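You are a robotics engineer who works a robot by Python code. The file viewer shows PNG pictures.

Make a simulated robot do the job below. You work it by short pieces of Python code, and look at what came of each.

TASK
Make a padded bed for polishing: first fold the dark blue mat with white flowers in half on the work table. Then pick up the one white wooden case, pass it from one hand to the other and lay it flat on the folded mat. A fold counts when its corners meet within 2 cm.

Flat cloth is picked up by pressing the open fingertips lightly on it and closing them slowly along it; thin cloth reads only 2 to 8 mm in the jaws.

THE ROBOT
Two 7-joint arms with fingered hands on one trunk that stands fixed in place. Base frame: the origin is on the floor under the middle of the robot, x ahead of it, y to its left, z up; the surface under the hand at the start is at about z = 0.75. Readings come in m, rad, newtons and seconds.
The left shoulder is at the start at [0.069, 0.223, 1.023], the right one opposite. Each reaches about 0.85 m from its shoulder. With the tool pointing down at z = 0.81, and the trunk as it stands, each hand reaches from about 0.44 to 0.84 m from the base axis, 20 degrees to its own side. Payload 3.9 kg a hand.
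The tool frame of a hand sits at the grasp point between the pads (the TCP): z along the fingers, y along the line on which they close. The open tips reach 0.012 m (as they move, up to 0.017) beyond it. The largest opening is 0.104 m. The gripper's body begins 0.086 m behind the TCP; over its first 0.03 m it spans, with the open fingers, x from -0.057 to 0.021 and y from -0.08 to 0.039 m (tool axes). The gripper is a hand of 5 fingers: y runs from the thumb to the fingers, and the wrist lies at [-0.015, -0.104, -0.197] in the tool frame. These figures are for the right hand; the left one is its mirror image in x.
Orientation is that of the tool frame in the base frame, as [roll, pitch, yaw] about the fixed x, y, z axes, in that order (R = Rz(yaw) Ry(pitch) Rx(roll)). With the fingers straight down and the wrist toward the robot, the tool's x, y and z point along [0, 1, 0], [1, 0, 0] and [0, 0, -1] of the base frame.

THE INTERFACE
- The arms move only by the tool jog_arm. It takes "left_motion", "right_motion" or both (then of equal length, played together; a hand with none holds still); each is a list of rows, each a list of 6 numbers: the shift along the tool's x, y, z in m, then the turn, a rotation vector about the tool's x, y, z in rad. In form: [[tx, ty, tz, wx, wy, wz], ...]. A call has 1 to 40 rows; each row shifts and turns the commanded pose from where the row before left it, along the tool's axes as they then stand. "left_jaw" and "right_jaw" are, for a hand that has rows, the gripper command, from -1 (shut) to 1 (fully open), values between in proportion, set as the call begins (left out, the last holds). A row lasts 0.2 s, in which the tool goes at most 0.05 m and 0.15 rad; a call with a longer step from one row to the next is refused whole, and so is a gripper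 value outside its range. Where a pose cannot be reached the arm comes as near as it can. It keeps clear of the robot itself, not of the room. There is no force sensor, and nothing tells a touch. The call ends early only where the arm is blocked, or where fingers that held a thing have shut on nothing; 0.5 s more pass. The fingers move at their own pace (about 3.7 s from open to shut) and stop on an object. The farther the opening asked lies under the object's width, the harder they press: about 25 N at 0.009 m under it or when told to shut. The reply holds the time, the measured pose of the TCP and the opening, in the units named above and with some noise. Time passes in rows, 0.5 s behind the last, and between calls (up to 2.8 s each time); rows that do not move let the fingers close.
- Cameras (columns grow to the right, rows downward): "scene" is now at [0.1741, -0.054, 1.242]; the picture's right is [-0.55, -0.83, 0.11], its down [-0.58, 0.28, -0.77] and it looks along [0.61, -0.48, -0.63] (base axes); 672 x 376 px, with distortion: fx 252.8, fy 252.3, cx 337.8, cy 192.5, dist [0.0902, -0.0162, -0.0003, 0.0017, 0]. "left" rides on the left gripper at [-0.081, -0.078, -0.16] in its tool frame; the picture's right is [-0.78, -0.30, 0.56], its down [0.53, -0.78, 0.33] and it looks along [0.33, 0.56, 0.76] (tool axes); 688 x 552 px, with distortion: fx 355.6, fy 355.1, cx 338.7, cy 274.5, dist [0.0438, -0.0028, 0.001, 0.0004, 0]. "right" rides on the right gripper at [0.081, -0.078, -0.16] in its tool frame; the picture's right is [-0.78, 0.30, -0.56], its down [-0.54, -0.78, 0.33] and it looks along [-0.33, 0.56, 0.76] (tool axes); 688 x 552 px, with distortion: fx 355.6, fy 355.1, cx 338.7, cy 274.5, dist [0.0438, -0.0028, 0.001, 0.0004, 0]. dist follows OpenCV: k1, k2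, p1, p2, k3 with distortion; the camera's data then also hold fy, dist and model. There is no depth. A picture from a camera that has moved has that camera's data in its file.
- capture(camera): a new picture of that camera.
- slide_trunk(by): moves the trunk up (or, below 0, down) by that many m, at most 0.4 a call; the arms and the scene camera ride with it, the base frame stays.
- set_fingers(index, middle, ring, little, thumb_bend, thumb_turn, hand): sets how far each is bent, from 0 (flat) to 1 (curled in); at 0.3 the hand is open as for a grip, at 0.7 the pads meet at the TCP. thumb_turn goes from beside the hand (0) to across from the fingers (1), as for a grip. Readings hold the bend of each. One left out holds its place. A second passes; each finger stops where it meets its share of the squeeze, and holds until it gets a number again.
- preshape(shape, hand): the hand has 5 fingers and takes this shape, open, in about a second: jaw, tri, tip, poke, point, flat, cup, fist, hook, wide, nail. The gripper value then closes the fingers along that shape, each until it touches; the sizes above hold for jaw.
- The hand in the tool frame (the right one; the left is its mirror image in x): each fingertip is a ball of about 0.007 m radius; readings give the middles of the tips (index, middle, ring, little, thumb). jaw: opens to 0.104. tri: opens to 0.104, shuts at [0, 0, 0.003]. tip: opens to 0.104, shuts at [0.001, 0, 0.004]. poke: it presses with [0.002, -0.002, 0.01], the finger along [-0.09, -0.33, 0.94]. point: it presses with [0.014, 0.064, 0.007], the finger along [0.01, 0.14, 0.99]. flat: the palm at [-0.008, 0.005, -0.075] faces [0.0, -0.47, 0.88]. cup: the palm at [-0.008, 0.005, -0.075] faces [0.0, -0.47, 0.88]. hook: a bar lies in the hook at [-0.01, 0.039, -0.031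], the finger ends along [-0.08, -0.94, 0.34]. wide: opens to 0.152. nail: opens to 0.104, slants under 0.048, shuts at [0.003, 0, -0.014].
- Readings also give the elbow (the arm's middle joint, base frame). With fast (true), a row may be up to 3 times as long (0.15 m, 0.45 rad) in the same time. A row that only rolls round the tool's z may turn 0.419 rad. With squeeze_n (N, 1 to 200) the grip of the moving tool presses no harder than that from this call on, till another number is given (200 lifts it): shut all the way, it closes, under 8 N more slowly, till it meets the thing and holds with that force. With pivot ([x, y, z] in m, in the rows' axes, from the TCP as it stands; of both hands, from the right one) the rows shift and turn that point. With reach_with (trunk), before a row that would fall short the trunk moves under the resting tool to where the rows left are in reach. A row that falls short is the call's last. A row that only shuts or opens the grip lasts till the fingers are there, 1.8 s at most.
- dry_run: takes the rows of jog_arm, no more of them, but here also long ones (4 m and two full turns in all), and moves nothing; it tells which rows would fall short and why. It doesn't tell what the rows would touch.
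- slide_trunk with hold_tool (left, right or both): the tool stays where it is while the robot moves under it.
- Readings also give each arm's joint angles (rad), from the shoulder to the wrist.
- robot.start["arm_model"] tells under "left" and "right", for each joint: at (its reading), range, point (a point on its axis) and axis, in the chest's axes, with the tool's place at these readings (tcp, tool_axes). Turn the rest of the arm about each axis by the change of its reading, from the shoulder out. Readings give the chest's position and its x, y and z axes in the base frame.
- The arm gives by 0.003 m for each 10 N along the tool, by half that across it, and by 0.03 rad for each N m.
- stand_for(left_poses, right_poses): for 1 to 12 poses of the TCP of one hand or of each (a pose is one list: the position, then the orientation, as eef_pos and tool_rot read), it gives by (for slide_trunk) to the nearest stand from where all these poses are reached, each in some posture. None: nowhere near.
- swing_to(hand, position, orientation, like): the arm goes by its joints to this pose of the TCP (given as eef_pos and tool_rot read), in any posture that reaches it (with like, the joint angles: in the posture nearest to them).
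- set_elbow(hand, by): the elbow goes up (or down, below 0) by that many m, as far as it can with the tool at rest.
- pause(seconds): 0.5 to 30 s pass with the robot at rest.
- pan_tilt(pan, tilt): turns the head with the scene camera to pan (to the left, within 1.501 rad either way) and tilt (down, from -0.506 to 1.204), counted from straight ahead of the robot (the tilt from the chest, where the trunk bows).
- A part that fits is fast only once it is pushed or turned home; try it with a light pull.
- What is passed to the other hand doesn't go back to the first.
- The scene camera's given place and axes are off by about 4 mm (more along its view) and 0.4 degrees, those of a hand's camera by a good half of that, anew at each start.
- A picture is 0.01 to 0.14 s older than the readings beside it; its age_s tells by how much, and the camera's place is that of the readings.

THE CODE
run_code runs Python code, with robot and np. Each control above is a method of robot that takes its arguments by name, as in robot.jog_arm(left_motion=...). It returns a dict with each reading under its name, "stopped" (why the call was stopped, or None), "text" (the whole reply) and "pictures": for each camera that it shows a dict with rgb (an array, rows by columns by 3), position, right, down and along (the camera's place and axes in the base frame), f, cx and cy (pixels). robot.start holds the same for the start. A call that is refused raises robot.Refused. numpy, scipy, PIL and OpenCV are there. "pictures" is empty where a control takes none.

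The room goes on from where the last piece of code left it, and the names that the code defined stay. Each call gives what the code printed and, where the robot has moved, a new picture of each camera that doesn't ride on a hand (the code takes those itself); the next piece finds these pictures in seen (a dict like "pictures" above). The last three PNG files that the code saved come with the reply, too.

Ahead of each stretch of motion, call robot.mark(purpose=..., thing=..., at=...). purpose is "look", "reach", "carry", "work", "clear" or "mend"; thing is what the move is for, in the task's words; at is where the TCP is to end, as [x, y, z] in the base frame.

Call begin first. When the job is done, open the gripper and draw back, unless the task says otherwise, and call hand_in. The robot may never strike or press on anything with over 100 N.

Request:
begin()

```text
The code runs in /workdir/runs/start0.
time: 0.0
left_eef_pos: [0.5029, -0.036, 1.0218]
left_tool_rot: [-3.14, -0.003, 1.57]
left_width: 0.1036
left_shape: jaw
left_bend: [0.3, 0.3, 0.3, 0.3, 0.3, 0.97]
left_fingertips: [[-0.0063, 0.0583, 0.0033], [0.0111, 0.0586, 0.0033], [0.0278, 0.0595, -0.0004], [0.0433, 0.0573, -0.0179], [0.0001, -0.0584, 0.0019]]
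left_joint angles: [1.887, 0.115, -1.047, 1.67, 1.026, -2.011, 1.286]
left_elbow: [0.3923, 0.2461, 1.0677]
right_eef_pos: [0.3941, -0.4654, 1.0382]
right_tool_rot: [-3.139, -0.003, 1.572]
right_width: 0.1039
right_shape: jaw
right_bend: [0.3, 0.3, 0.3, 0.3, 0.3, 0.97]
right_fingertips: [[0.006, 0.0582, 0.0031], [-0.0106, 0.0591, 0.0039], [-0.0279, 0.0592, -0.0009], [-0.0429, 0.0571, -0.0192], [-0.0005, -0.0598, 0.0024]]
right_joint angles: [0.358, 1.532, 0.651, 1.904, -1.552, 1.731, -2.829]
right_elbow: [0.0866, -0.5533, 1.0254]
trunk travel left (down, up): [-0.15, 0.241]
chest position: [0.0309, -0.0028, 1.0295]
chest axes: [[0.9784, 0.0007, -0.2065], [-0.0002, 1.0, 0.0023], [0.2065, -0.0022, 0.9784]]
head pan, tilt: [-0.592, 0.513]
at 0 s; pictures: scene
```

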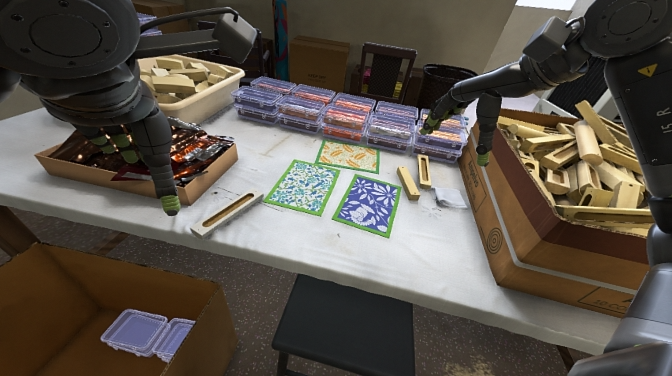

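```python
import cv2, json
from PIL import Image
print(robot.start.keys())
print(robot.start['arm_model'])
p=robot.start['pictures']['scene']
print({k:v for k,v in p.items() if k!='rgb'})
S0=robot.capture(camera='scene')['pictures']['scene']
L0=robot.capture(camera='left')['pictures']['left']
R0=robot.capture(camera='right')['pictures']['right']
Image.fromarray(S0['rgb']).crop((160,110,500,270)).resize((1700,800),Image.LANCZOS).save('s.png')
Image.fromarray(L0['rgb']).resize((1376,1104),Image.LANCZOS).save('l.png')
Image.fromarray(R0['rgb']).resize((1376,1104),Image.LANCZOS).save('r.png')
```

```text
dict_keys(['stopped', 'text', 'time', 'left_eef_pos', 'left_tool_rot', 'left_width', 'left_shape', 'left_bend', 'left_fingertips', 'left_joint angles', 'left_elbow', 'right_eef_pos', 'right_tool_rot', 'right_width', 'right_shape', 'right_bend', 'right_fingertips', 'right_joint angles', 'right_elbow', 'trunk travel left (down, up)', 'chest position', 'chest axes', 'head pan, tilt', 'pictures', 'arm_model'])
{'left': {'at': [1.88583, 0.11572, -1.04702, 1.67063, 1.0266, -2.01132, 1.28578], 'range': [[-1.15192, 2.96706], [-0.40143, 2.56563], [-2.56563, 2.56563], [0.03491, 2.51327], [-2.86234, 2.86234], [-2.00713, 2.00713], [-3.00197, 3.00197]], 'point': [[0.0384, 0.1559, 0.0], [0.0384, 0.2254, -0.0001], [0.1312, 0.2368, 0.0302], [0.3464, 0.2461, 0.1113], [0.3501, 0.1629, 0.1644], [0.3182, -0.0153, 0.2621], [0.3597, -0.0154, 0.2259]], 'axis': [[-0.0005, -1.0, 0.0022], [-0.3114, 0.0023, 0.9503], [-0.944, -0.1156, -0.3091], [0.3243, -0.4987, -0.8038], [0.1549, 0.8663, -0.4749], [-0.6305, -0.2834, -0.7226], [-0.754, 0.0027, 0.6568]], 'slides': [False, False, False, False, False, False, False], 'tcp': [0.4612, -0.031, 0.0908], 'tool_axes': [[0.0005, 1.0, -0.0035], [0.9784, 0.0002, 0.2069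], [0.2069, -0.0035, -0.9784]]}, 'right': {'at': [0.35814, 1.53275, 0.65188, 1.9045, -1.55142, 1.73067, -2.82831], 'range': [[-1.15192, 2.96706], [-0.40143, 2.56563], [-2.56563, 2.56563], [0.03491, 2.51327], [-2.86234, 2.86234], [-2.00713, 2.00713], [-3.00197, 3.00197]], 'point': [[0.0382, -0.1512, 0.0007], [0.0382, -0.2207, 0.0009], [0.0395, -0.3189, -0.0024], [0.053, -0.5485, 0.0069], [0.1049, -0.5378, 0.0903], [0.2071, -0.4747, 0.2572], [0.2486, -0.4748, 0.2211]], 'axis': [[-0.0005, -1.0, 0.0022], [-0.936, -0.0003, -0.352], [0.0129, -0.9994, -0.0333], [-0.8475, -0.0286, 0.5301], [0.4972, 0.3071, 0.8115], [-0.2023, 0.9505, -0.2358], [0.7538, -0.0025, -0.6571]], 'slides': [False, False, False, False, False, False, False], 'tcp': [0.35, -0.4603, 0.0857], 'tool_axes': [[0.0001, 1.0, -0.0037], [0.9784, 0.0006, 0.2066], [0.2066, -0.0036, -0.9784]]}}
{'position': array([ 0.1741, -0.054 ,  1.242 ]), 'right': array([-0.5457, -0.8303,  0.1133]), 'down': array([-0.5788,  0.2757, -0.7675]), 'along': array([ 0.606 , -0.4844, -0.631 ]), 'f': 252.8, 'cx': 337.8, 'cy': 192.5, 'fy': 252.3, 'dist': array([ 0.0902, -0.0162, -0.0003,  0.0017,  0.    ]), 'model': 'radial', 'age_s': 0.041}
at 0 s; pictures: s.png, l.png, r.png
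```

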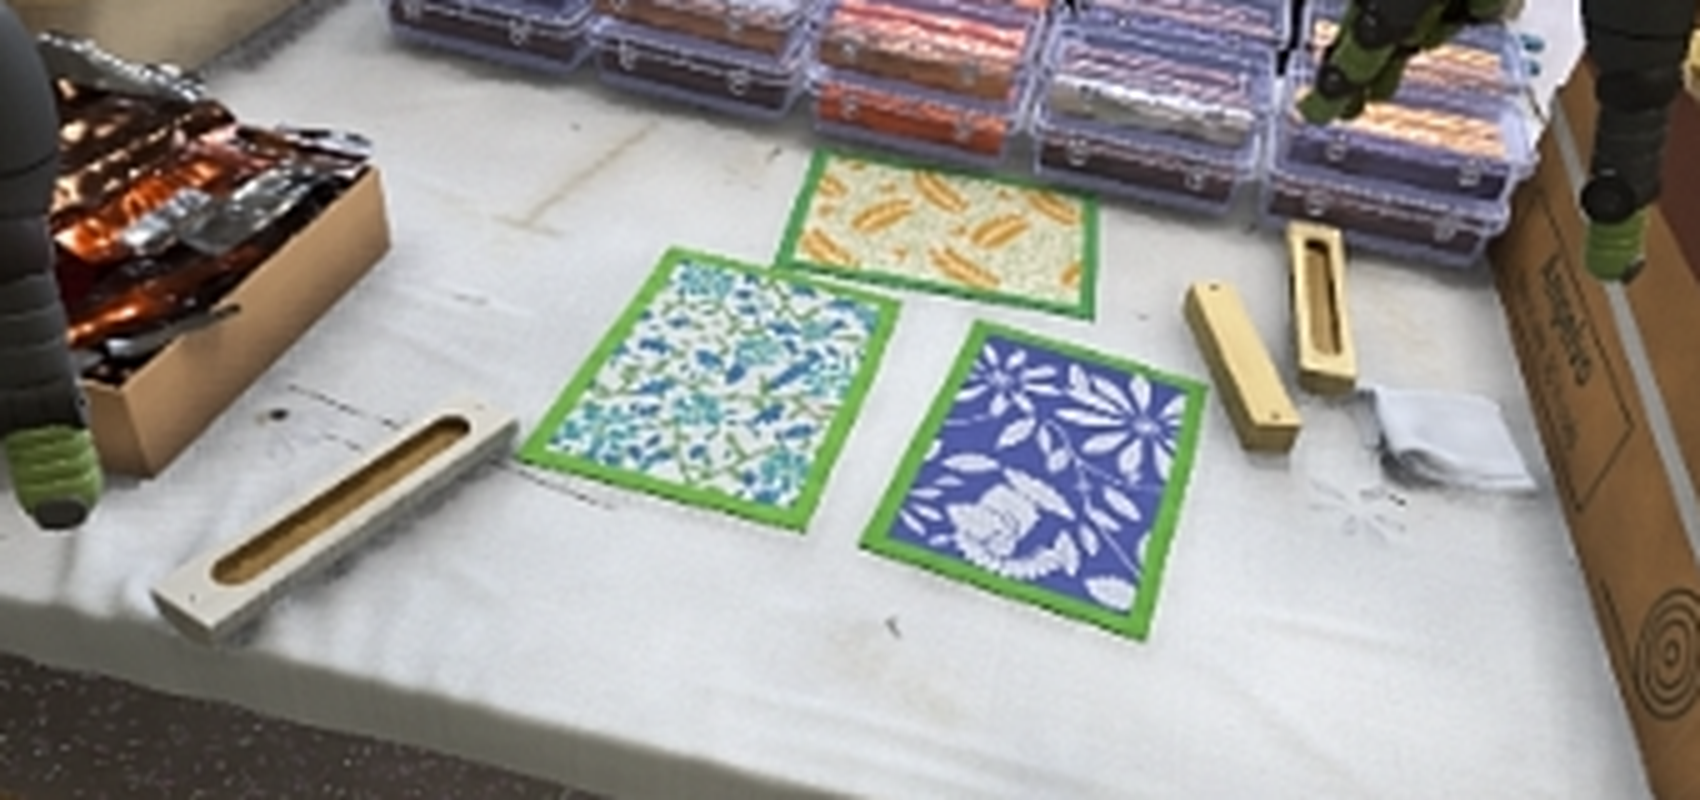

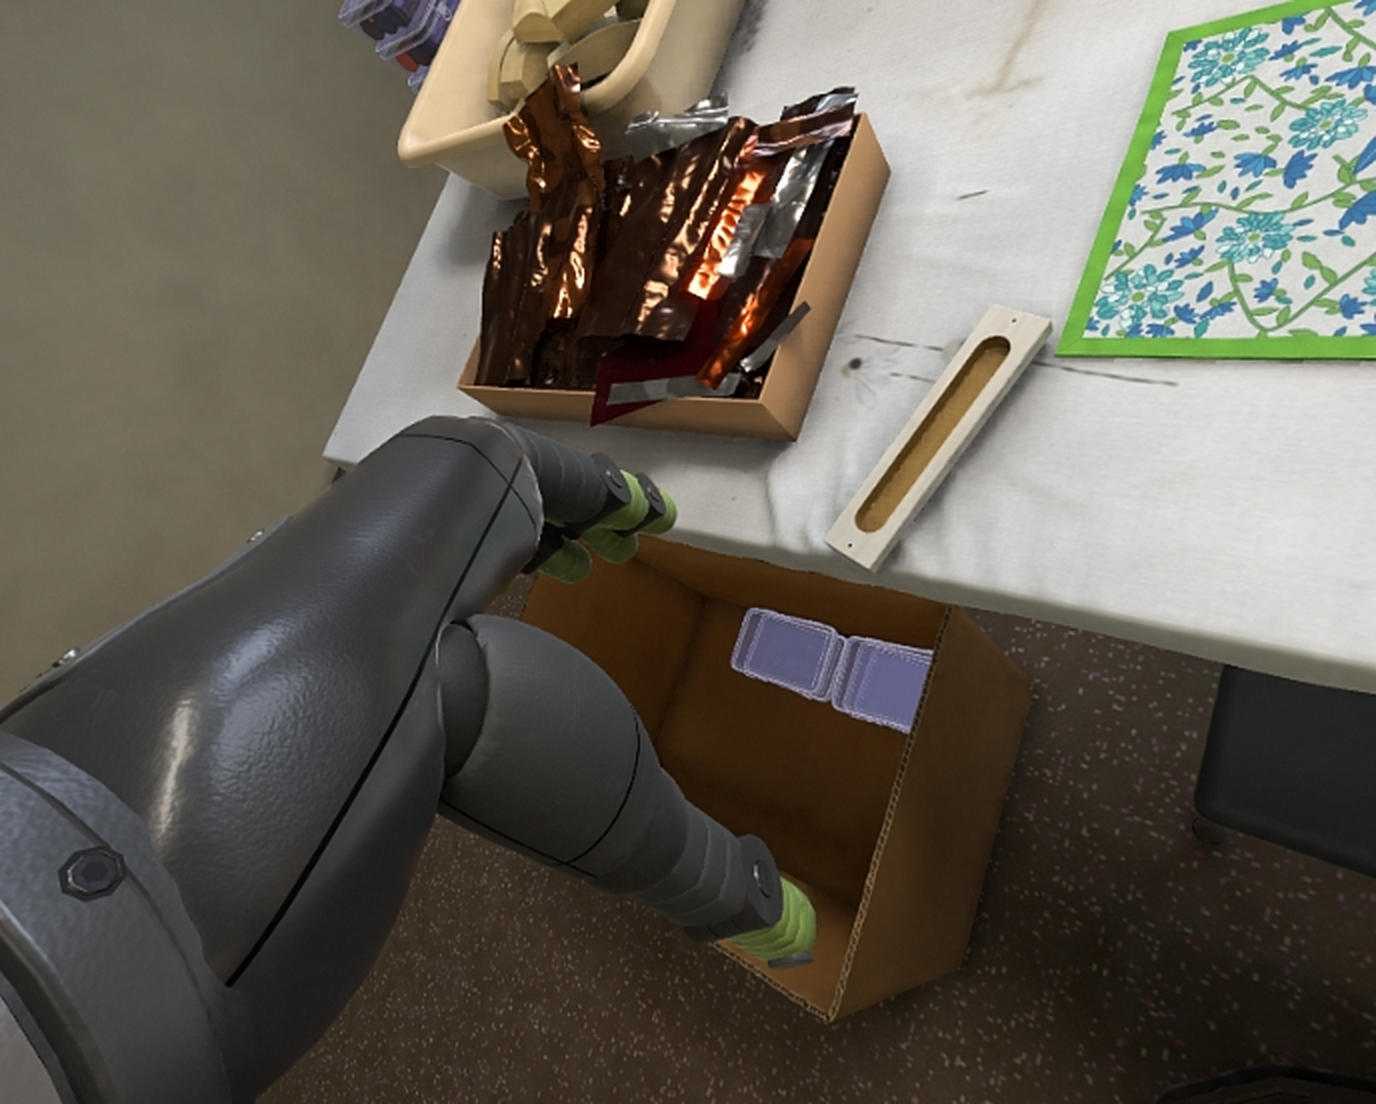

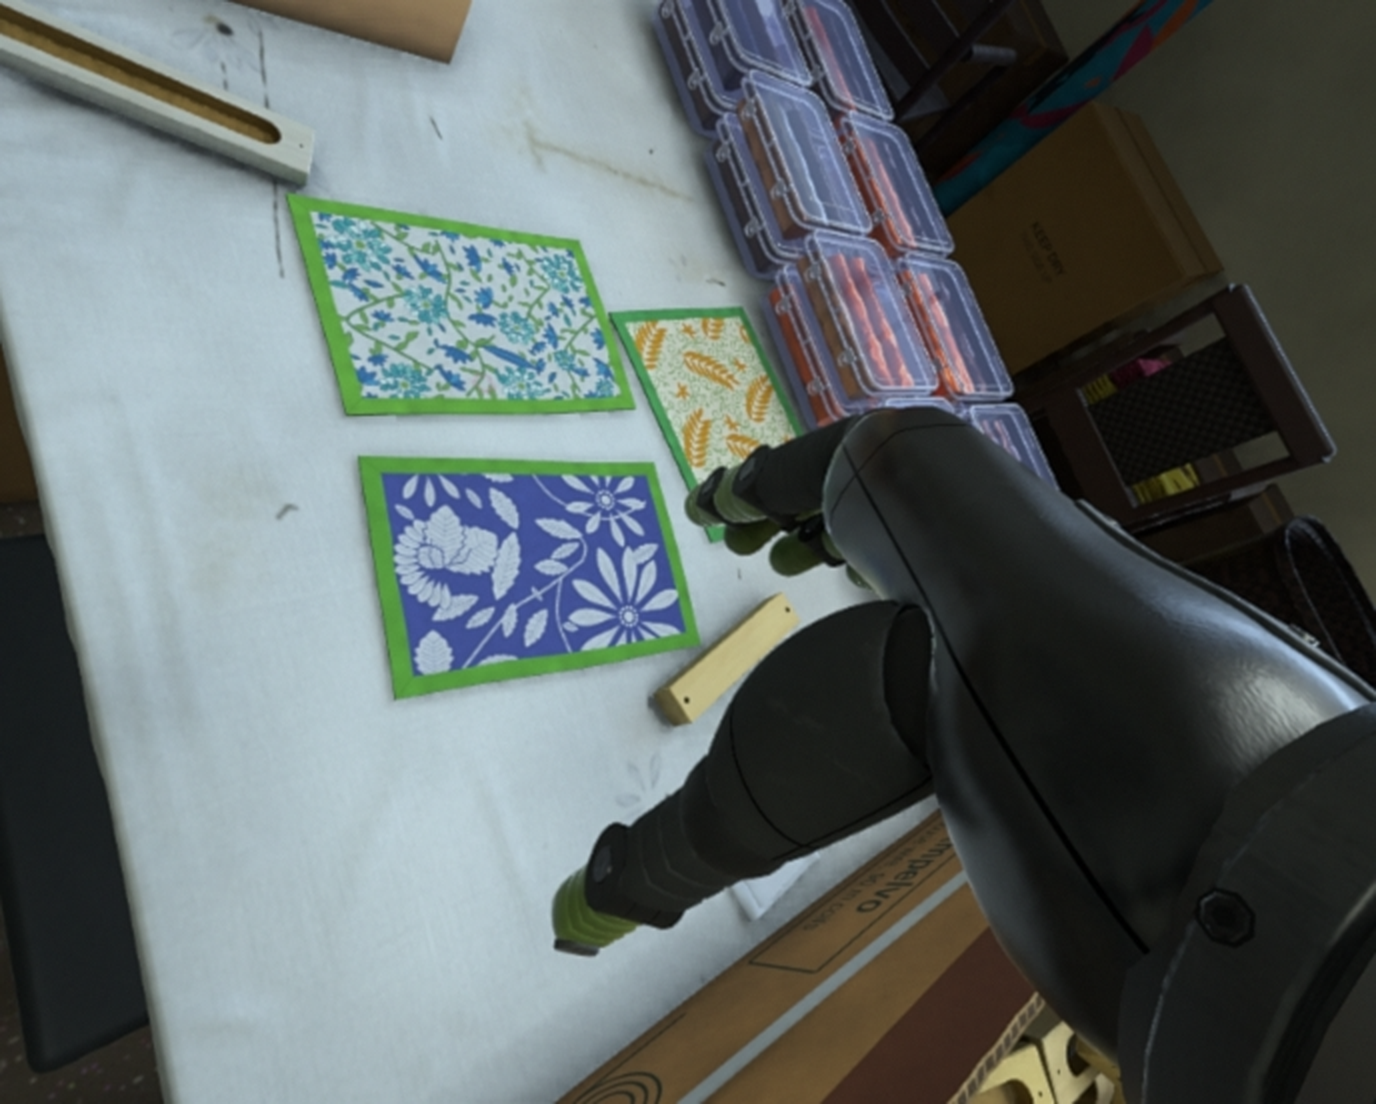

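```python
from scipy.spatial.transform import Rotation as Rot, Slerp
np.set_printoptions(precision=4,suppress=True,linewidth=150)
def Kof(P): return np.array([[P['f'],0,P['cx']],[0,P.get('fy',P['f']),P['cy']],[0,0,1.]])
def Rc(P): return np.array([P['right'],P['down'],P['along']]).T
def ray(P,uv):
    n=cv2.undistortPointsIter(np.array([[uv]],float),Kof(P),np.array(P['dist'],float),None,None,(3,100,1e-9))[0,0]
    d=Rc(P)@np.array([n[0],n[1],1]); return np.array(P['position']),d/np.linalg.norm(d)
def onz(P,uv,z):
    o,d=ray(P,uv); return o+d*(z-o[2])/d[2]
def tri(*obs):
    A=np.zeros((3,3));b=np.zeros(3);rs=[]
    for P,uv in obs:
        o,d=ray(P,uv);M=np.eye(3)-np.outer(d,d);A+=M;b+=M@o;rs.append((o,M))
    x=np.linalg.solve(A,b); return x,[round(float(np.linalg.norm(M@(x-o))),4) for o,M in rs]
def proj(P,X):
    X=np.atleast_2d(X); c=(X-P['position'])@Rc(P)
    uv,_=cv2.projectPoints(c,np.zeros(3),np.zeros(3),Kof(P),np.array(P['dist'],float)); return uv[:,0]
def crop(P,box,sc,name,pts=None):
    im=Image.fromarray(P['rgb']).crop(box).resize((int((box[2]-box[0])*sc),int((box[3]-box[1])*sc)),Image.BICUBIC)
    a=np.array(im)
    if pts is not None:
        for u,v in proj(P,np.array(pts)):
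            cv2.circle(a,(int((u+.5-box[0])*sc),int((v+.5-box[1])*sc)),4,(255,0,0),-1)
    Image.fromarray(a).save(name)
s=lambda u,v:(160+u/5-.5,110+v/5-.5)
h=lambda u,v:(u/2-.5,v/2-.5)
for n,a,b in [('NL',s(860,545),h(359,456)),('FL',s(978,320),h(654,462)),('FR',s(1208,385),h(700,644)),('NR',s(1146,641),h(394,699)),
 ('oNL',s(518,457),h(287,193)),('oFL',s(669,247),h(578,240)),('oFR',s(903,299),h(635,409)),('oNR',s(805,533),h(345,415))]:
    print(n,tri((S0,a),(R0,b)),onz(S0,a,.752),onz(R0,b,.752))
print(tri((S0,s(518,457)),(R0,h(287,193)),(L0,h(1055,355))))
print(tri((S0,s(669,247)),(R0,h(578,240)),(L0,h(1169,32))))
print('case holes',tri((S0,s(485,407)),(R0,h(301,145)),(L0,h(1015,320))),tri((S0,s(192,598)),(L0,h(850,545))))
print('case top corners')
print(tri((S0,s(517,417)),(R0,h(309,172)),(L0,h(1052,320))))
print(tri((R0,h(315,130)),(L0,h(993,305))))
print(tri((S0,s(153,593)),(L0,h(826,540))))
print(tri((S0,s(208,628)),(L0,h(872,569))))
print('yellow',tri((S0,s(1275,416)),(R0,h(687,700))),tri((S0,s(1215,288)),(R0,h(787,609))))
crop(L0,(390,130,560,310),7,'l.png');crop(R0,(0,0,200,130),7,'r.png');crop(S0,(180,175,280,250),12,'s.png')
```

```text
NL (array([ 0.5516, -0.3479,  0.7607]), [0.0005, 0.0005]) [ 0.559  -0.3532  0.752 ] [ 0.5557 -0.3474  0.752 ]
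FL (array([ 0.6861, -0.5246,  0.7681]), [0.0008, 0.0008]) [ 0.7046 -0.5408  0.752 ] [ 0.699  -0.5299  0.752 ]
FR (array([ 0.5635, -0.616 ,  0.7708]), [0.0005, 0.0005]) [ 0.5797 -0.6384  0.752 ] [ 0.5738 -0.6263  0.752 ]
NR (array([ 0.4283, -0.4419,  0.7614]), [0.0, 0.0]) [ 0.4332 -0.4495  0.752 ] [ 0.4308 -0.4431  0.752 ]
oNL (array([ 0.6936, -0.2156,  0.7604]), [0.0015, 0.0015]) [ 0.7049 -0.2184  0.752 ] [ 0.699 -0.213  0.752]
oFL (array([ 0.8484, -0.3806,  0.7626]), [0.0032, 0.0032]) [ 0.8689 -0.3889  0.752 ] [ 0.8565 -0.3811  0.752 ]
oFR (array([ 0.7231, -0.4907,  0.7685]), [0.0031, 0.0031]) [ 0.7471 -0.507   0.752 ] [ 0.7346 -0.495   0.752 ]
oNR (array([ 0.5725, -0.3267,  0.7598]), [0.0012, 0.0012]) [ 0.5805 -0.3311  0.752 ] [ 0.5758 -0.3261  0.752 ]
(array([ 0.697 , -0.2132,  0.7562]), [0.0039, 0.0017, 0.0043])
(array([ 0.8543, -0.3804,  0.7575]), [0.0046, 0.0029, 0.0032])
case holes (array([ 0.7209, -0.2057,  0.7768]), [0.0038, 0.0018, 0.0039]) (array([ 0.6434, -0.0509,  0.7837]), [0.0012, 0.0012])
case top corners
(array([ 0.7074, -0.2193,  0.7749]), [0.0033, 0.0018, 0.0032])
(array([ 0.7482, -0.2009,  0.766 ]), [0.0004, 0.0004])
(array([ 0.6586, -0.038 ,  0.779 ]), [0.0009, 0.0009])
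(array([ 0.6223, -0.0541,  0.7834]), [0.0, 0.0])
yellow (array([ 0.509 , -0.6103,  0.7889]), [0.0001, 0.0001]) (array([ 0.6192, -0.6673,  0.7959]), [0.0006, 0.0006])
at 0 s; pictures: l.png, r.png, s.png
```

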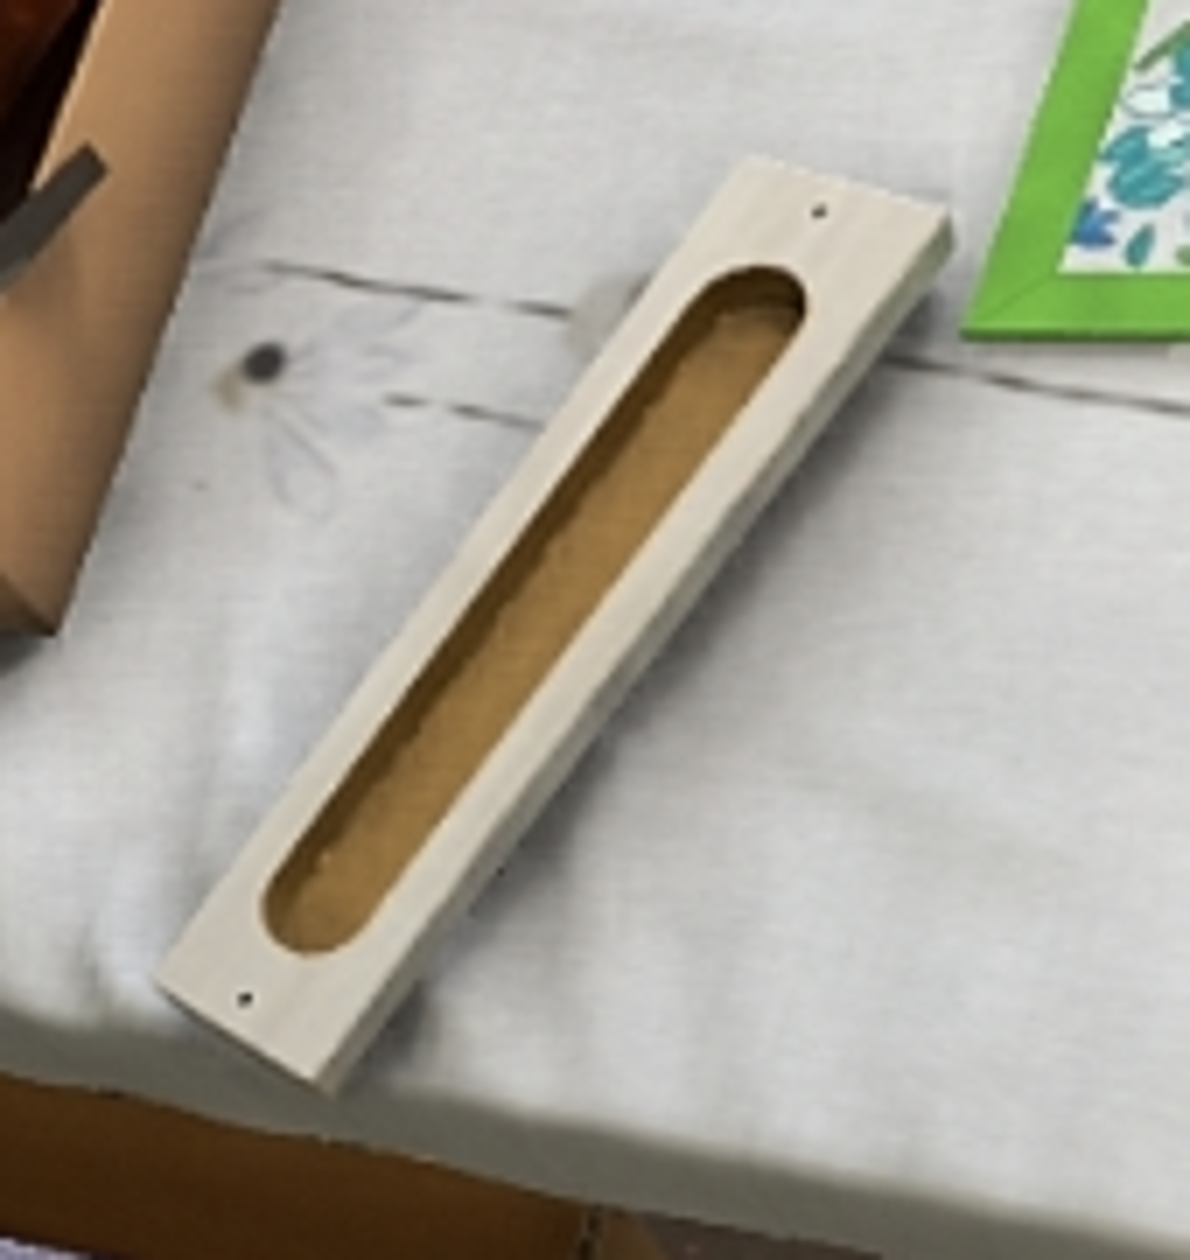

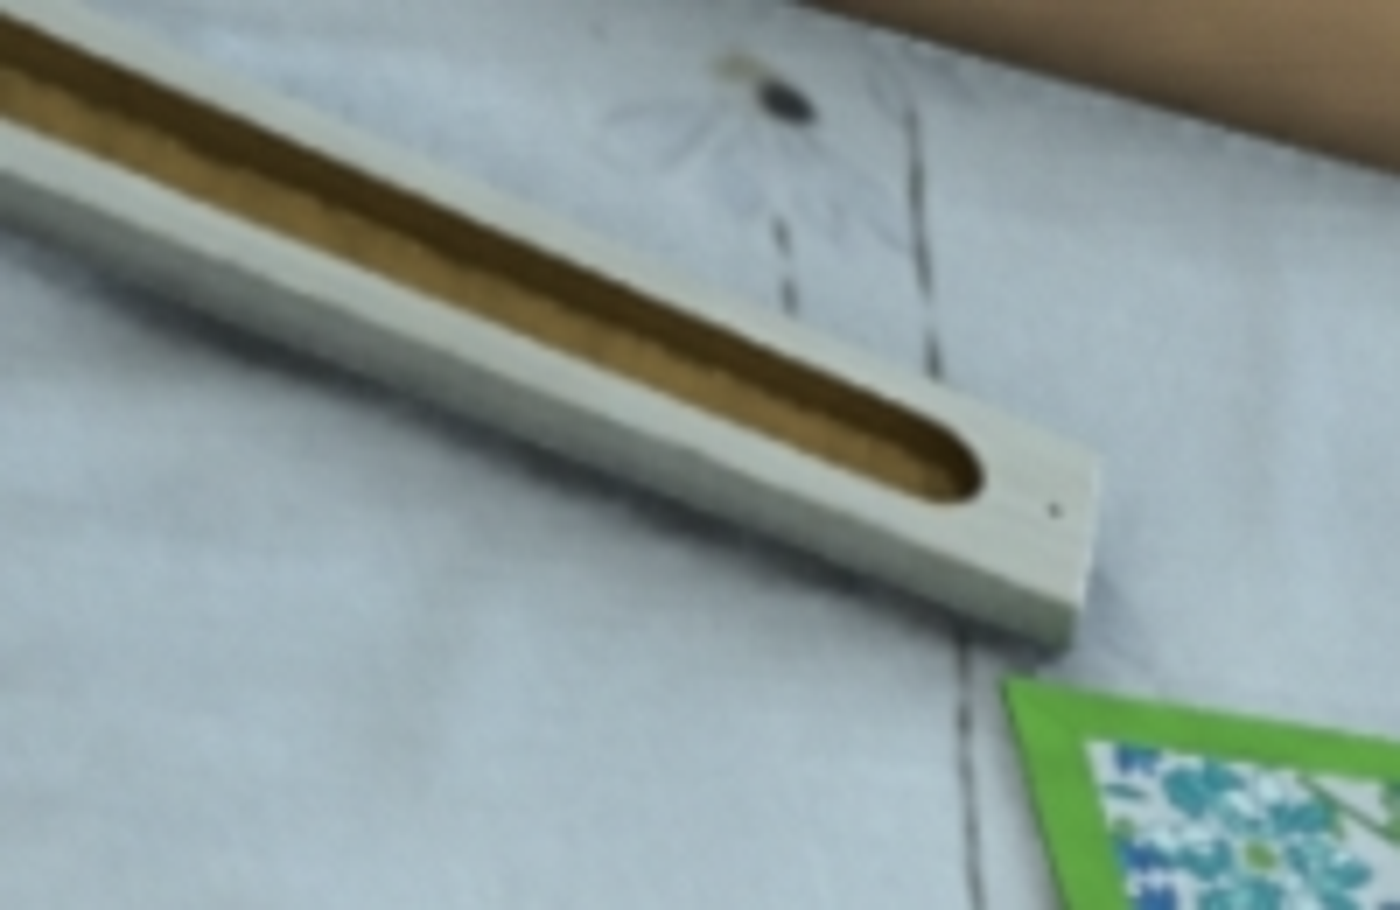

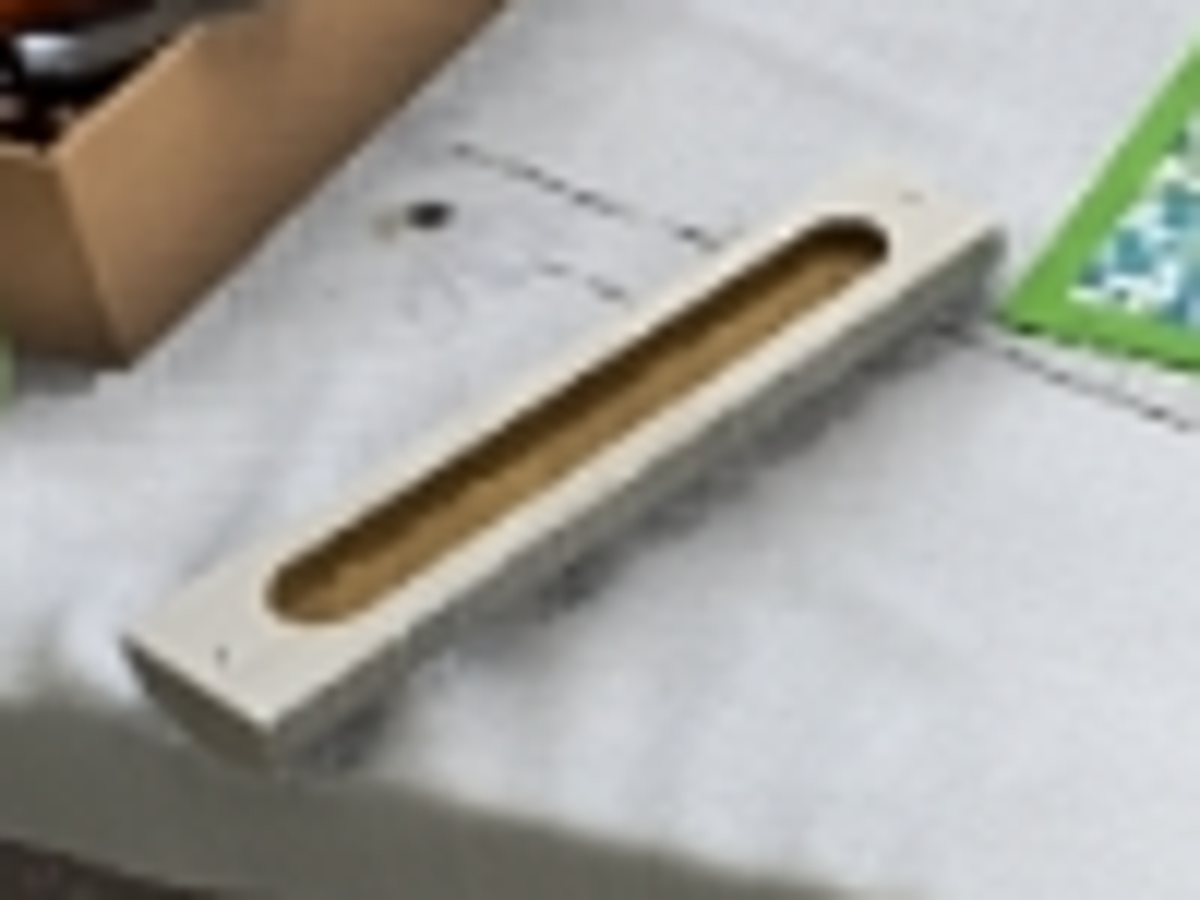

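```python
def ortho(P,z,xr=(0.25,1.0),yr=(-0.85,0.1),res=0.001,grid=True):
    xs=np.arange(xr[1],xr[0],-res);ys=np.arange(yr[1],yr[0],-res)
    X,Y=np.meshgrid(xs,ys,indexing='ij');W=np.stack([X,Y,np.full_like(X,z)],-1).reshape(-1,3)
    c=(W-P['position'])@Rc(P);x=c[:,0]/c[:,2];y=c[:,1]/c[:,2];r2=x*x+y*y;k1,k2,p1,p2,k3=P['dist']
    f=1+k1*r2+k2*r2*r2;xd=x*f+2*p1*x*y+p2*(r2+2*x*x);yd=y*f+p1*(r2+2*y*y)+2*p2*x*y
    u=P['f']*xd+P['cx'];v=P.get('fy',P['f'])*yd+P['cy'];bad=(c[:,2]<=0)|(r2>3);u[bad]=-10
    im=cv2.remap(P['rgb'],u.reshape(X.shape).astype('f4'),v.reshape(X.shape).astype('f4'),cv2.INTER_CUBIC)
    if grid:
        for gx in np.arange(np.ceil(xr[0]*10)/10,xr[1],.1):
            r=int(round((xr[1]-gx)/res));cv2.line(im,(0,r),(im.shape[1],r),(255,0,0),1);cv2.putText(im,'%.1f'%gx,(2,r-2),0,.5,(255,255,0),1)
        for gy in np.arange(np.ceil(yr[0]*10)/10,yr[1],.1):
            r=int(round((yr[1]-gy)/res));cv2.line(im,(r,0),(r,im.shape[0]),(255,0,0),1);cv2.putText(im,'%.1f'%gy,(r+2,14),0,.5,(255,255,0),1)
    return im
for n,P in [('s',S0),('l',L0),('r',R0)]: Image.fromarray(ortho(P,.752)).save(n+'.png')
```

```text
at 0 s; pictures: s.png, l.png, r.png
```

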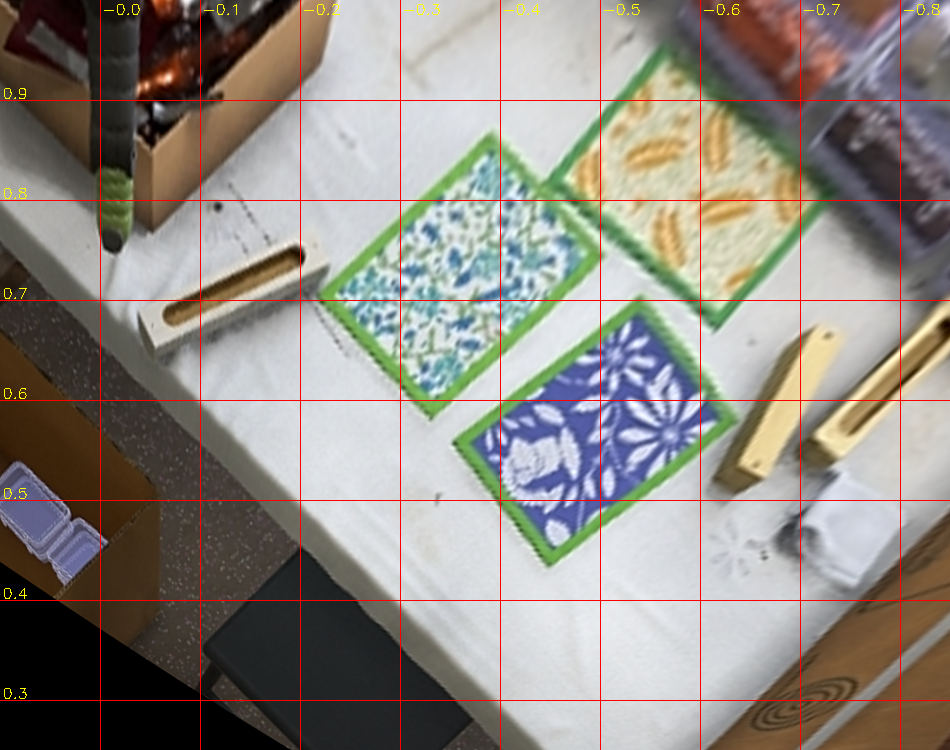

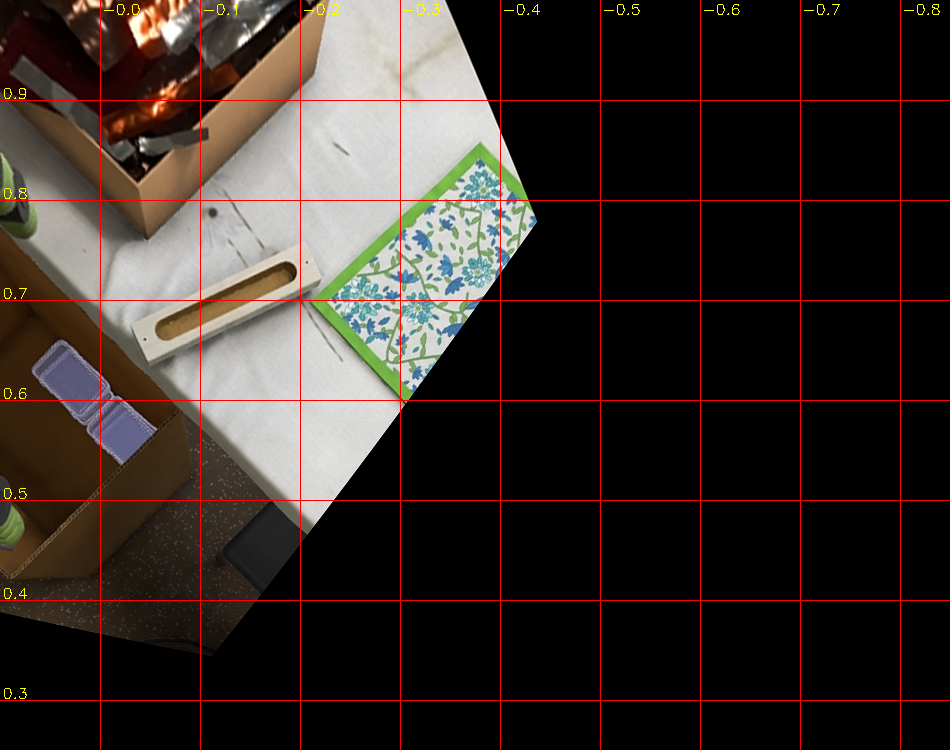

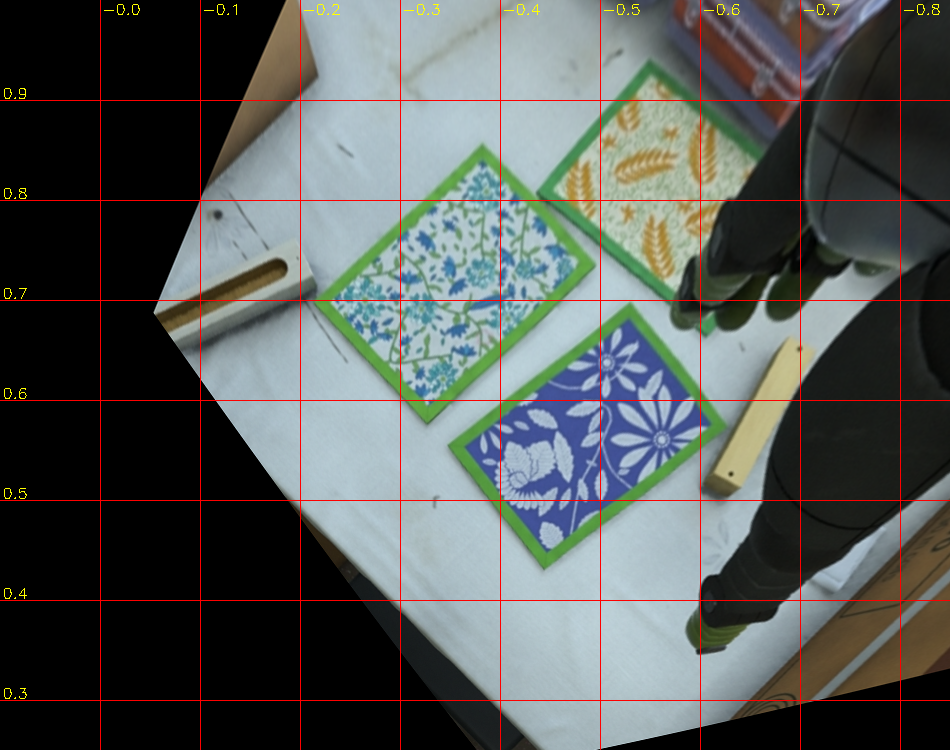

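```python
from scipy.optimize import least_squares
def avgcap(cam,n=4):
    Ps=[robot.capture(camera=cam)['pictures'][cam] for _ in range(n)]
    P=dict(Ps[0]);P['rgb']=np.mean([p['rgb'] for p in Ps],0).round().astype('u1')
    for k in ['position','right','down','along']: P[k]=np.mean([p[k] for p in Ps],0)
    return P
S0,L0,R0=avgcap('scene'),avgcap('left'),avgcap('right')
def match(PA,PB,pts,z=.753,half=22,srch=22,thr=.75,blur=2):
    out=[]
    for x,y in pts:
        e=(half+srch)*.001
        a=ortho(PA,z,(x-e,x+e),(y-e,y+e),grid=False);b=ortho(PB,z,(x-e,x+e),(y-e,y+e),grid=False)
        t=a[srch:srch+2*half+1,srch:srch+2*half+1]
        if (t.sum(2)==0).any(): continue
        a=cv2.GaussianBlur(a,(0,0),blur);b=cv2.GaussianBlur(b,(0,0),blur);t=a[srch:srch+2*half+1,srch:srch+2*half+1]
        m=cv2.matchTemplate(b,t,cv2.TM_CCOEFF_NORMED);i,j=np.unravel_index(m.argmax(),m.shape)
        if m[i,j]<thr or i in(0,m.shape[0]-1) or j in (0,m.shape[1]-1): continue
        di=.5*(m[i-1,j]-m[i+1,j])/(m[i-1,j]-2*m[i,j]+m[i+1,j]);dj=.5*(m[i,j-1]-m[i,j+1])/(m[i,j-1]-2*m[i,j]+m[i,j+1])
        xb=x-(i+di-srch)*.001;yb=y-(j+dj-srch)*.001
        out.append((proj(PA,np.array([x,y,z]))[0],proj(PB,np.array([xb,yb,z]))[0],(x,y),m[i,j]))
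    return out
def quadpts(A,B,C,D,n=5,m=4):
    A,B,C,D=map(np.array,(A,B,C,D));return [tuple((A*(1-a)+B*a)*(1-b)+(D*(1-a)+C*a)*b) for a in np.linspace(.04,.96,n) for b in np.linspace(.04,.96,m)]
blue=quadpts((.556,-.347),(.699,-.530),(.574,-.626),(.431,-.443));oth=quadpts((.699,-.213),(.8565,-.381),(.7346,-.495),(.576,-.326))
org=[(.81,-.45),(.93,-.55),(.835,-.545),(.76,-.555),(.85,-.6)]
tab=[(.785,-.116),(.85,-.245),(.498,-.335),(.92,-.3)]
M=[]
for (a,PA),(b,PB) in [((2,R0),(0,S0)),((1,L0),(2,R0)),((1,L0),(0,S0))]:
    for pts,dz in [(blue+oth+org,0),(tab,-.003)]:
        mm=match(PA,PB,pts);print(a,b,len(mm));M+=[(a,b,m[0],m[1],dz) for m in mm]
def corr(P,d):
    Q=dict(P);R=Rc(P);R2=R@Rot.from_rotvec(d[3:]).as_matrix();Q['position']=P['position']+R@d[:3];Q['right'],Q['down'],Q['along']=R2.T;return Q
sig=np.array([.0025,.0025,.004,.004,.004,.004]);sigs=np.r_[sig,sig*.6,sig*.6]
def res(x):
    C=[corr(P,x[6*i:6*i+6]) for i,P in enumerate((S0,L0,R0))];r=[]
    for a,b,ua,ub,dz in M: r+=list((proj(C[b],onz(C[a],ua,x[18]+dz))[0]-ub)/.3)
    return np.r_[r,x[:18]/sigs]
o=least_squares(res,np.r_[np.zeros(18),.753],loss='soft_l1',f_scale=2,x_scale=.003)
print(o.x,np.sqrt(np.diag(np.linalg.inv(o.jac.T@o.jac)))[-1],np.median(abs(o.fun[:-18])))
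cal={'scene':o.x[:6],'left':o.x[6:12],'right':o.x[12:18]};zm=o.x[18]
Sc,Lc,Rc_=corr(S0,cal['scene']),corr(L0,cal['left']),corr(R0,cal['right'])
for n,a,b in [('NL',s(860,545),h(359,456)),('FL',s(978,320),h(654,462)),('FR',s(1208,385),h(700,644)),('NR',s(1146,641),h(394,699))]: print(n,onz(Sc,a,zm),onz(Rc_,b,zm))
cl=lambda u,v:(390+u/7-.5,130+v/7-.5);cr=lambda u,v:(u/7-.5,v/7-.5);cs=lambda u,v:(180+u/12-.5,175+v/12-.5)
print('hole far',tri((Lc,cl(819,211)),(Rc_,cr(1053,510)),(Sc,cs(910,197))))
print('hole near',tri((Lc,cl(245,999)),(Sc,cs(222,655))))
print('c',tri((Lc,cl(948,208)),(Rc_,cr(1079,605)),(Sc,cs(1000,225))),tri((Lc,cl(748,155)),(Rc_,cr(1100,457))))
print('c',tri((Lc,cl(153,980)),(Sc,cs(122,637))),tri((Lc,cl(315,1080)),(Sc,cs(268,730))))
print('spot',tri((Lc,cl(263,361)),(Rc_,cr(786,103)),(Sc,cs(428,214))))
```

```text
2 0 44
2 0 3
1 2 8
1 2 3
1 0 8
1 0 3
[-0.0013  0.0008  0.0009 -0.0074 -0.0031 -0.0012  0.0002 -0.0009  0.0002 -0.0008  0.0013 -0.001  -0.0003  0.0005 -0.0019  0.0002  0.0009  0.0006
  0.749 ] 0.00384902477996592 0.23343483906491733
NL [ 0.5559 -0.3477  0.749 ] [ 0.5569 -0.3467  0.749 ]
FL [ 0.6994 -0.5324  0.749 ] [ 0.7017 -0.5312  0.749 ]
FR [ 0.5759 -0.6298  0.749 ] [ 0.5751 -0.6284  0.749 ]
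NR [ 0.4311 -0.4441  0.749 ] [ 0.4307 -0.4433  0.749 ]
hole far (array([ 0.7263, -0.2032,  0.7691]), [0.0005, 0.0003, 0.0006])
hole near (array([ 0.6528, -0.0479,  0.7676]), [0.0001, 0.0001])
c (array([ 0.7111, -0.2178,  0.7681]), [0.0008, 0.0003, 0.0006]) (array([ 0.7455, -0.2014,  0.7691]), [0.0002, 0.0002])
c (array([ 0.6686, -0.0338,  0.7645]), [0.0002, 0.0002]) (array([ 0.6326, -0.0512,  0.7652]), [0.0002, 0.0002])
spot (array([ 0.7929, -0.1129,  0.7462]), [0.0005, 0.0004, 0.0002])
at 0 s; pictures: none, as the robot has not moved
```

```python
AM=robot.start['arm_model'];st=robot.start
def chest(r): return np.array(r['chest position']),np.array(r['chest axes']).T
def fk(hand,q,r=None,full=False):
    m=AM[hand];cp,cR=chest(r or st);R=np.eye(3);t=np.zeros(3);pts=[]
    for i in range(7):
        a=np.array(m['axis'][i]);a=a/np.linalg.norm(a);p=np.array(m['point'][i]);pts.append(cp+cR@(R@p+t))
        Ri=cv2.Rodrigues(a*(q[i]-m['at'][i]))[0];t=t+R@(p-Ri@p);R=R@Ri
    p=cp+cR@(R@np.array(m['tcp'])+t);Rt=cR@R@np.array(m['tool_axes']).T
    return (p,Rt,np.array(pts)) if full else (p,Rt)
def ik(hand,p,R,q0=None,r=None,w=.002):
    m=AM[hand];lo,hi=np.array(m['range']).T;q0=np.clip(np.array(q0 if q0 is not None else st[hand+'_joint angles']),lo+.011,hi-.011)
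    def f(q):
        a,B=fk(hand,q,r);return np.r_[a-p,.3*Rot.from_matrix(B@R.T).as_rotvec(),w*(q-q0)]
    o=least_squares(f,q0,bounds=(lo+.01,hi-.01));return o.x,round(float(np.linalg.norm(o.fun[:6])),4)
Rd=np.array([[0,1,0],[1,0,0],[0,0,-1.]]).T
def ori(yaw,tilt=0,roll=0):
    # yaw of tool y (deg); tilt>0: fingers point forward; roll about tool y
    return Rot.from_euler('z',yaw,degrees=True).as_matrix()@Rd@Rot.from_euler('x',-tilt,degrees=True).as_matrix()@Rot.from_euler('y',roll,degrees=True).as_matrix()
def pose(hand,r=None):
    r=r or st;return np.array(r[hand+'_eef_pos']),Rot.from_euler('xyz',r[hand+'_tool_rot']).as_matrix()
def rel(a,b): return [float(x) for x in np.r_[a[1].T@(b[0]-a[0]),Rot.from_matrix(a[1].T@b[1]).as_rotvec()]]
def rows(ps): return [rel(a,b) for a,b in zip(ps[:-1],ps[1:])]
NL,FL,FR,NR=[np.array(x) for x in [(.556,-.347,.751),(.7005,-.531,.751),(.575,-.628,.751),(.431,-.4435,.751)]]
u=(FL+FR-NL-NR)/2;Lm=np.linalg.norm(u);u/=Lm;v=np.array([-u[1],u[0],0]);Z=np.array([0,0,1.]);yawm=np.degrees(np.arctan2(u[1],u[0]));Fm=(FL+FR)/2;Nm=(NL+NR)/2
print(Lm,yawm,ori(0,30)[:,2],ori(0,0,20)[:,2])
q=None
for p,R in [(Fm-.02*u+.08*Z,ori(yawm)),(Fm-.02*u+.01*Z,ori(yawm)),(Fm-.1*u+.1*Z,ori(yawm,20)),(Nm+.02*u+.02*Z,ori(yawm,40))]:
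    q,e=ik('right',p,R,q);print(q,e,fk('right',q,full=True)[2][[3,5]].ravel())
cA=np.array([.6515,-.048,.770]);cB=np.array([.7255,-.203,.770]);cC=(cA+cB)/2;ca=(cB-cA)/np.linalg.norm(cB-cA);yawc=np.degrees(np.arctan2(ca[0],-ca[1]));print(yawc)
for tilt in (0,15,25):
  for roll in (0,-10,-20,-30):
    q,e=ik('left',cC-.04*ca-.005*Z,ori(yawc,tilt,roll));print(tilt,roll,q,e,fk('left',q,full=True)[2][[3,5]].ravel())
print(robot.dry_run(right_motion=rows([pose('right'),(Fm-.02*u+.08*Z,ori(yawm)),(Fm-.02*u+.01*Z,ori(yawm)),(Fm-.1*u+.1*Z,ori(yawm,20)),(Nm+.02*u+.02*Z,ori(yawm,40))]))['text'])
print(robot.dry_run(left_motion=rows([pose('left'),(cC-.04*ca+.06*Z,ori(yawc,0,-20)),(cC-.04*ca-.005*Z,ori(yawc,0,-20))]))['text'])
crop(R0,(165,215,365,365),7,'r.png');crop(S0,(0,0,672,376),2.5,'s.png')
```

```text
0.2340002670938647 -51.94247793880454 [ 0.5    0.    -0.866] [ 0.      0.342  -0.9397]
[-0.8611  2.2146  0.6686  1.1531 -1.7155  0.9512 -1.9282] 0.0 [ 0.257  -0.478   1.1078  0.5492 -0.4909  1.0283]
[-1.0108  2.2343  0.6536  1.1291 -1.7636  0.8247 -1.8219] 0.0 [ 0.2723 -0.474   1.0802  0.5492 -0.4909  0.9583]
[-0.7214  2.056   0.6557  1.7966 -2.4095  1.2671 -1.3144] 0.0 [ 0.209  -0.5075  1.1073  0.4622 -0.3797  1.0008]
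[-1.1181  2.273   0.6209  2.121  -2.8374  1.8522 -0.6848] 0.0 [ 0.2863 -0.466   1.0599  0.3666 -0.2575  0.8552]
25.520712531575427
0 0 [ 1.5979 -0.2979 -1.4018  0.6331  0.6553 -1.4389  1.4094] 0.0001 [ 0.3714  0.1077  0.9705  0.5705 -0.1208  0.9622]
0 -10 [ 1.5368 -0.1389 -1.3571  0.9163  0.5982 -1.4056  1.565 ] 0.0 [ 0.3819  0.158   0.9495  0.5558 -0.0901  0.9566]
0 -20 [ 1.4616 -0.0248 -1.305   1.1071  0.5185 -1.3324  1.6836] 0.0 [ 0.3809  0.1953  0.9255  0.5418 -0.0608  0.9452]
0 -30 [ 1.3709  0.0621 -1.2456  1.2454  0.4202 -1.2339  1.7815] 0.0 [ 0.3724  0.2241  0.8982  0.5289 -0.0337  0.9283]
15 0 [ 1.5669 -0.2652 -1.5514  0.8244  0.4604 -1.4964  1.618 ] 0.0 [ 0.3725  0.1175  0.9575  0.5276 -0.1413  0.9285]
15 -10 [ 1.5193 -0.127  -1.5045  1.0524  0.3776 -1.4468  1.7412] 0.0 [ 0.3805  0.1614  0.941   0.5143 -0.11    0.9231]
15 -20 [ 1.4522 -0.0171 -1.4539  1.2139  0.2736 -1.3626  1.8413] 0.0 [ 0.3792  0.1972  0.9197  0.503  -0.0794  0.912 ]
15 -30 [ 1.3676  0.0719 -1.3961  1.3274  0.1528 -1.2498  1.9286] 0.0 [ 0.3708  0.2266  0.8945  0.494  -0.0504  0.8957]
25 0 [ 1.5491 -0.2753 -1.6574  0.8739  0.3351 -1.5364  1.7316] 0.0 [ 0.3698  0.1144  0.9502  0.5041 -0.1525  0.8996]
25 -10 [ 1.5121 -0.1399 -1.6143  1.0893  0.2389 -1.4845  1.8456] 0.0 [ 0.3785  0.1572  0.9369  0.4916 -0.1208  0.8945]
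25 -20 [ 1.4546 -0.0283 -1.5694  1.2407  0.1218 -1.3966  1.9421] 0.0 [ 0.3784  0.1934  0.9184  0.482  -0.0894  0.8842]
25 -30 [ 1.3806  0.0655 -1.5192  1.3437 -0.0119 -1.2779  2.0331] 0.0 [ 0.3715  0.2242  0.8962  0.4755 -0.0592  0.8689]
every row is in reach
right fingertips at the last pose, as now bent (base frame): [[0.537, -0.443, 0.808], [0.525, -0.455, 0.808], [0.51, -0.463, 0.811], [0.489, -0.462, 0.824], [0.477, -0.376, 0.733]]
every row is in reach
left fingertips at the last pose, as now bent (base frame): [[0.726, -0.07, 0.766], [0.72, -0.055, 0.759], [0.713, -0.039, 0.757], [0.702, -0.022, 0.77], [0.617, -0.115, 0.765]]
at 0 s; pictures: scene, r.png, s.png
```

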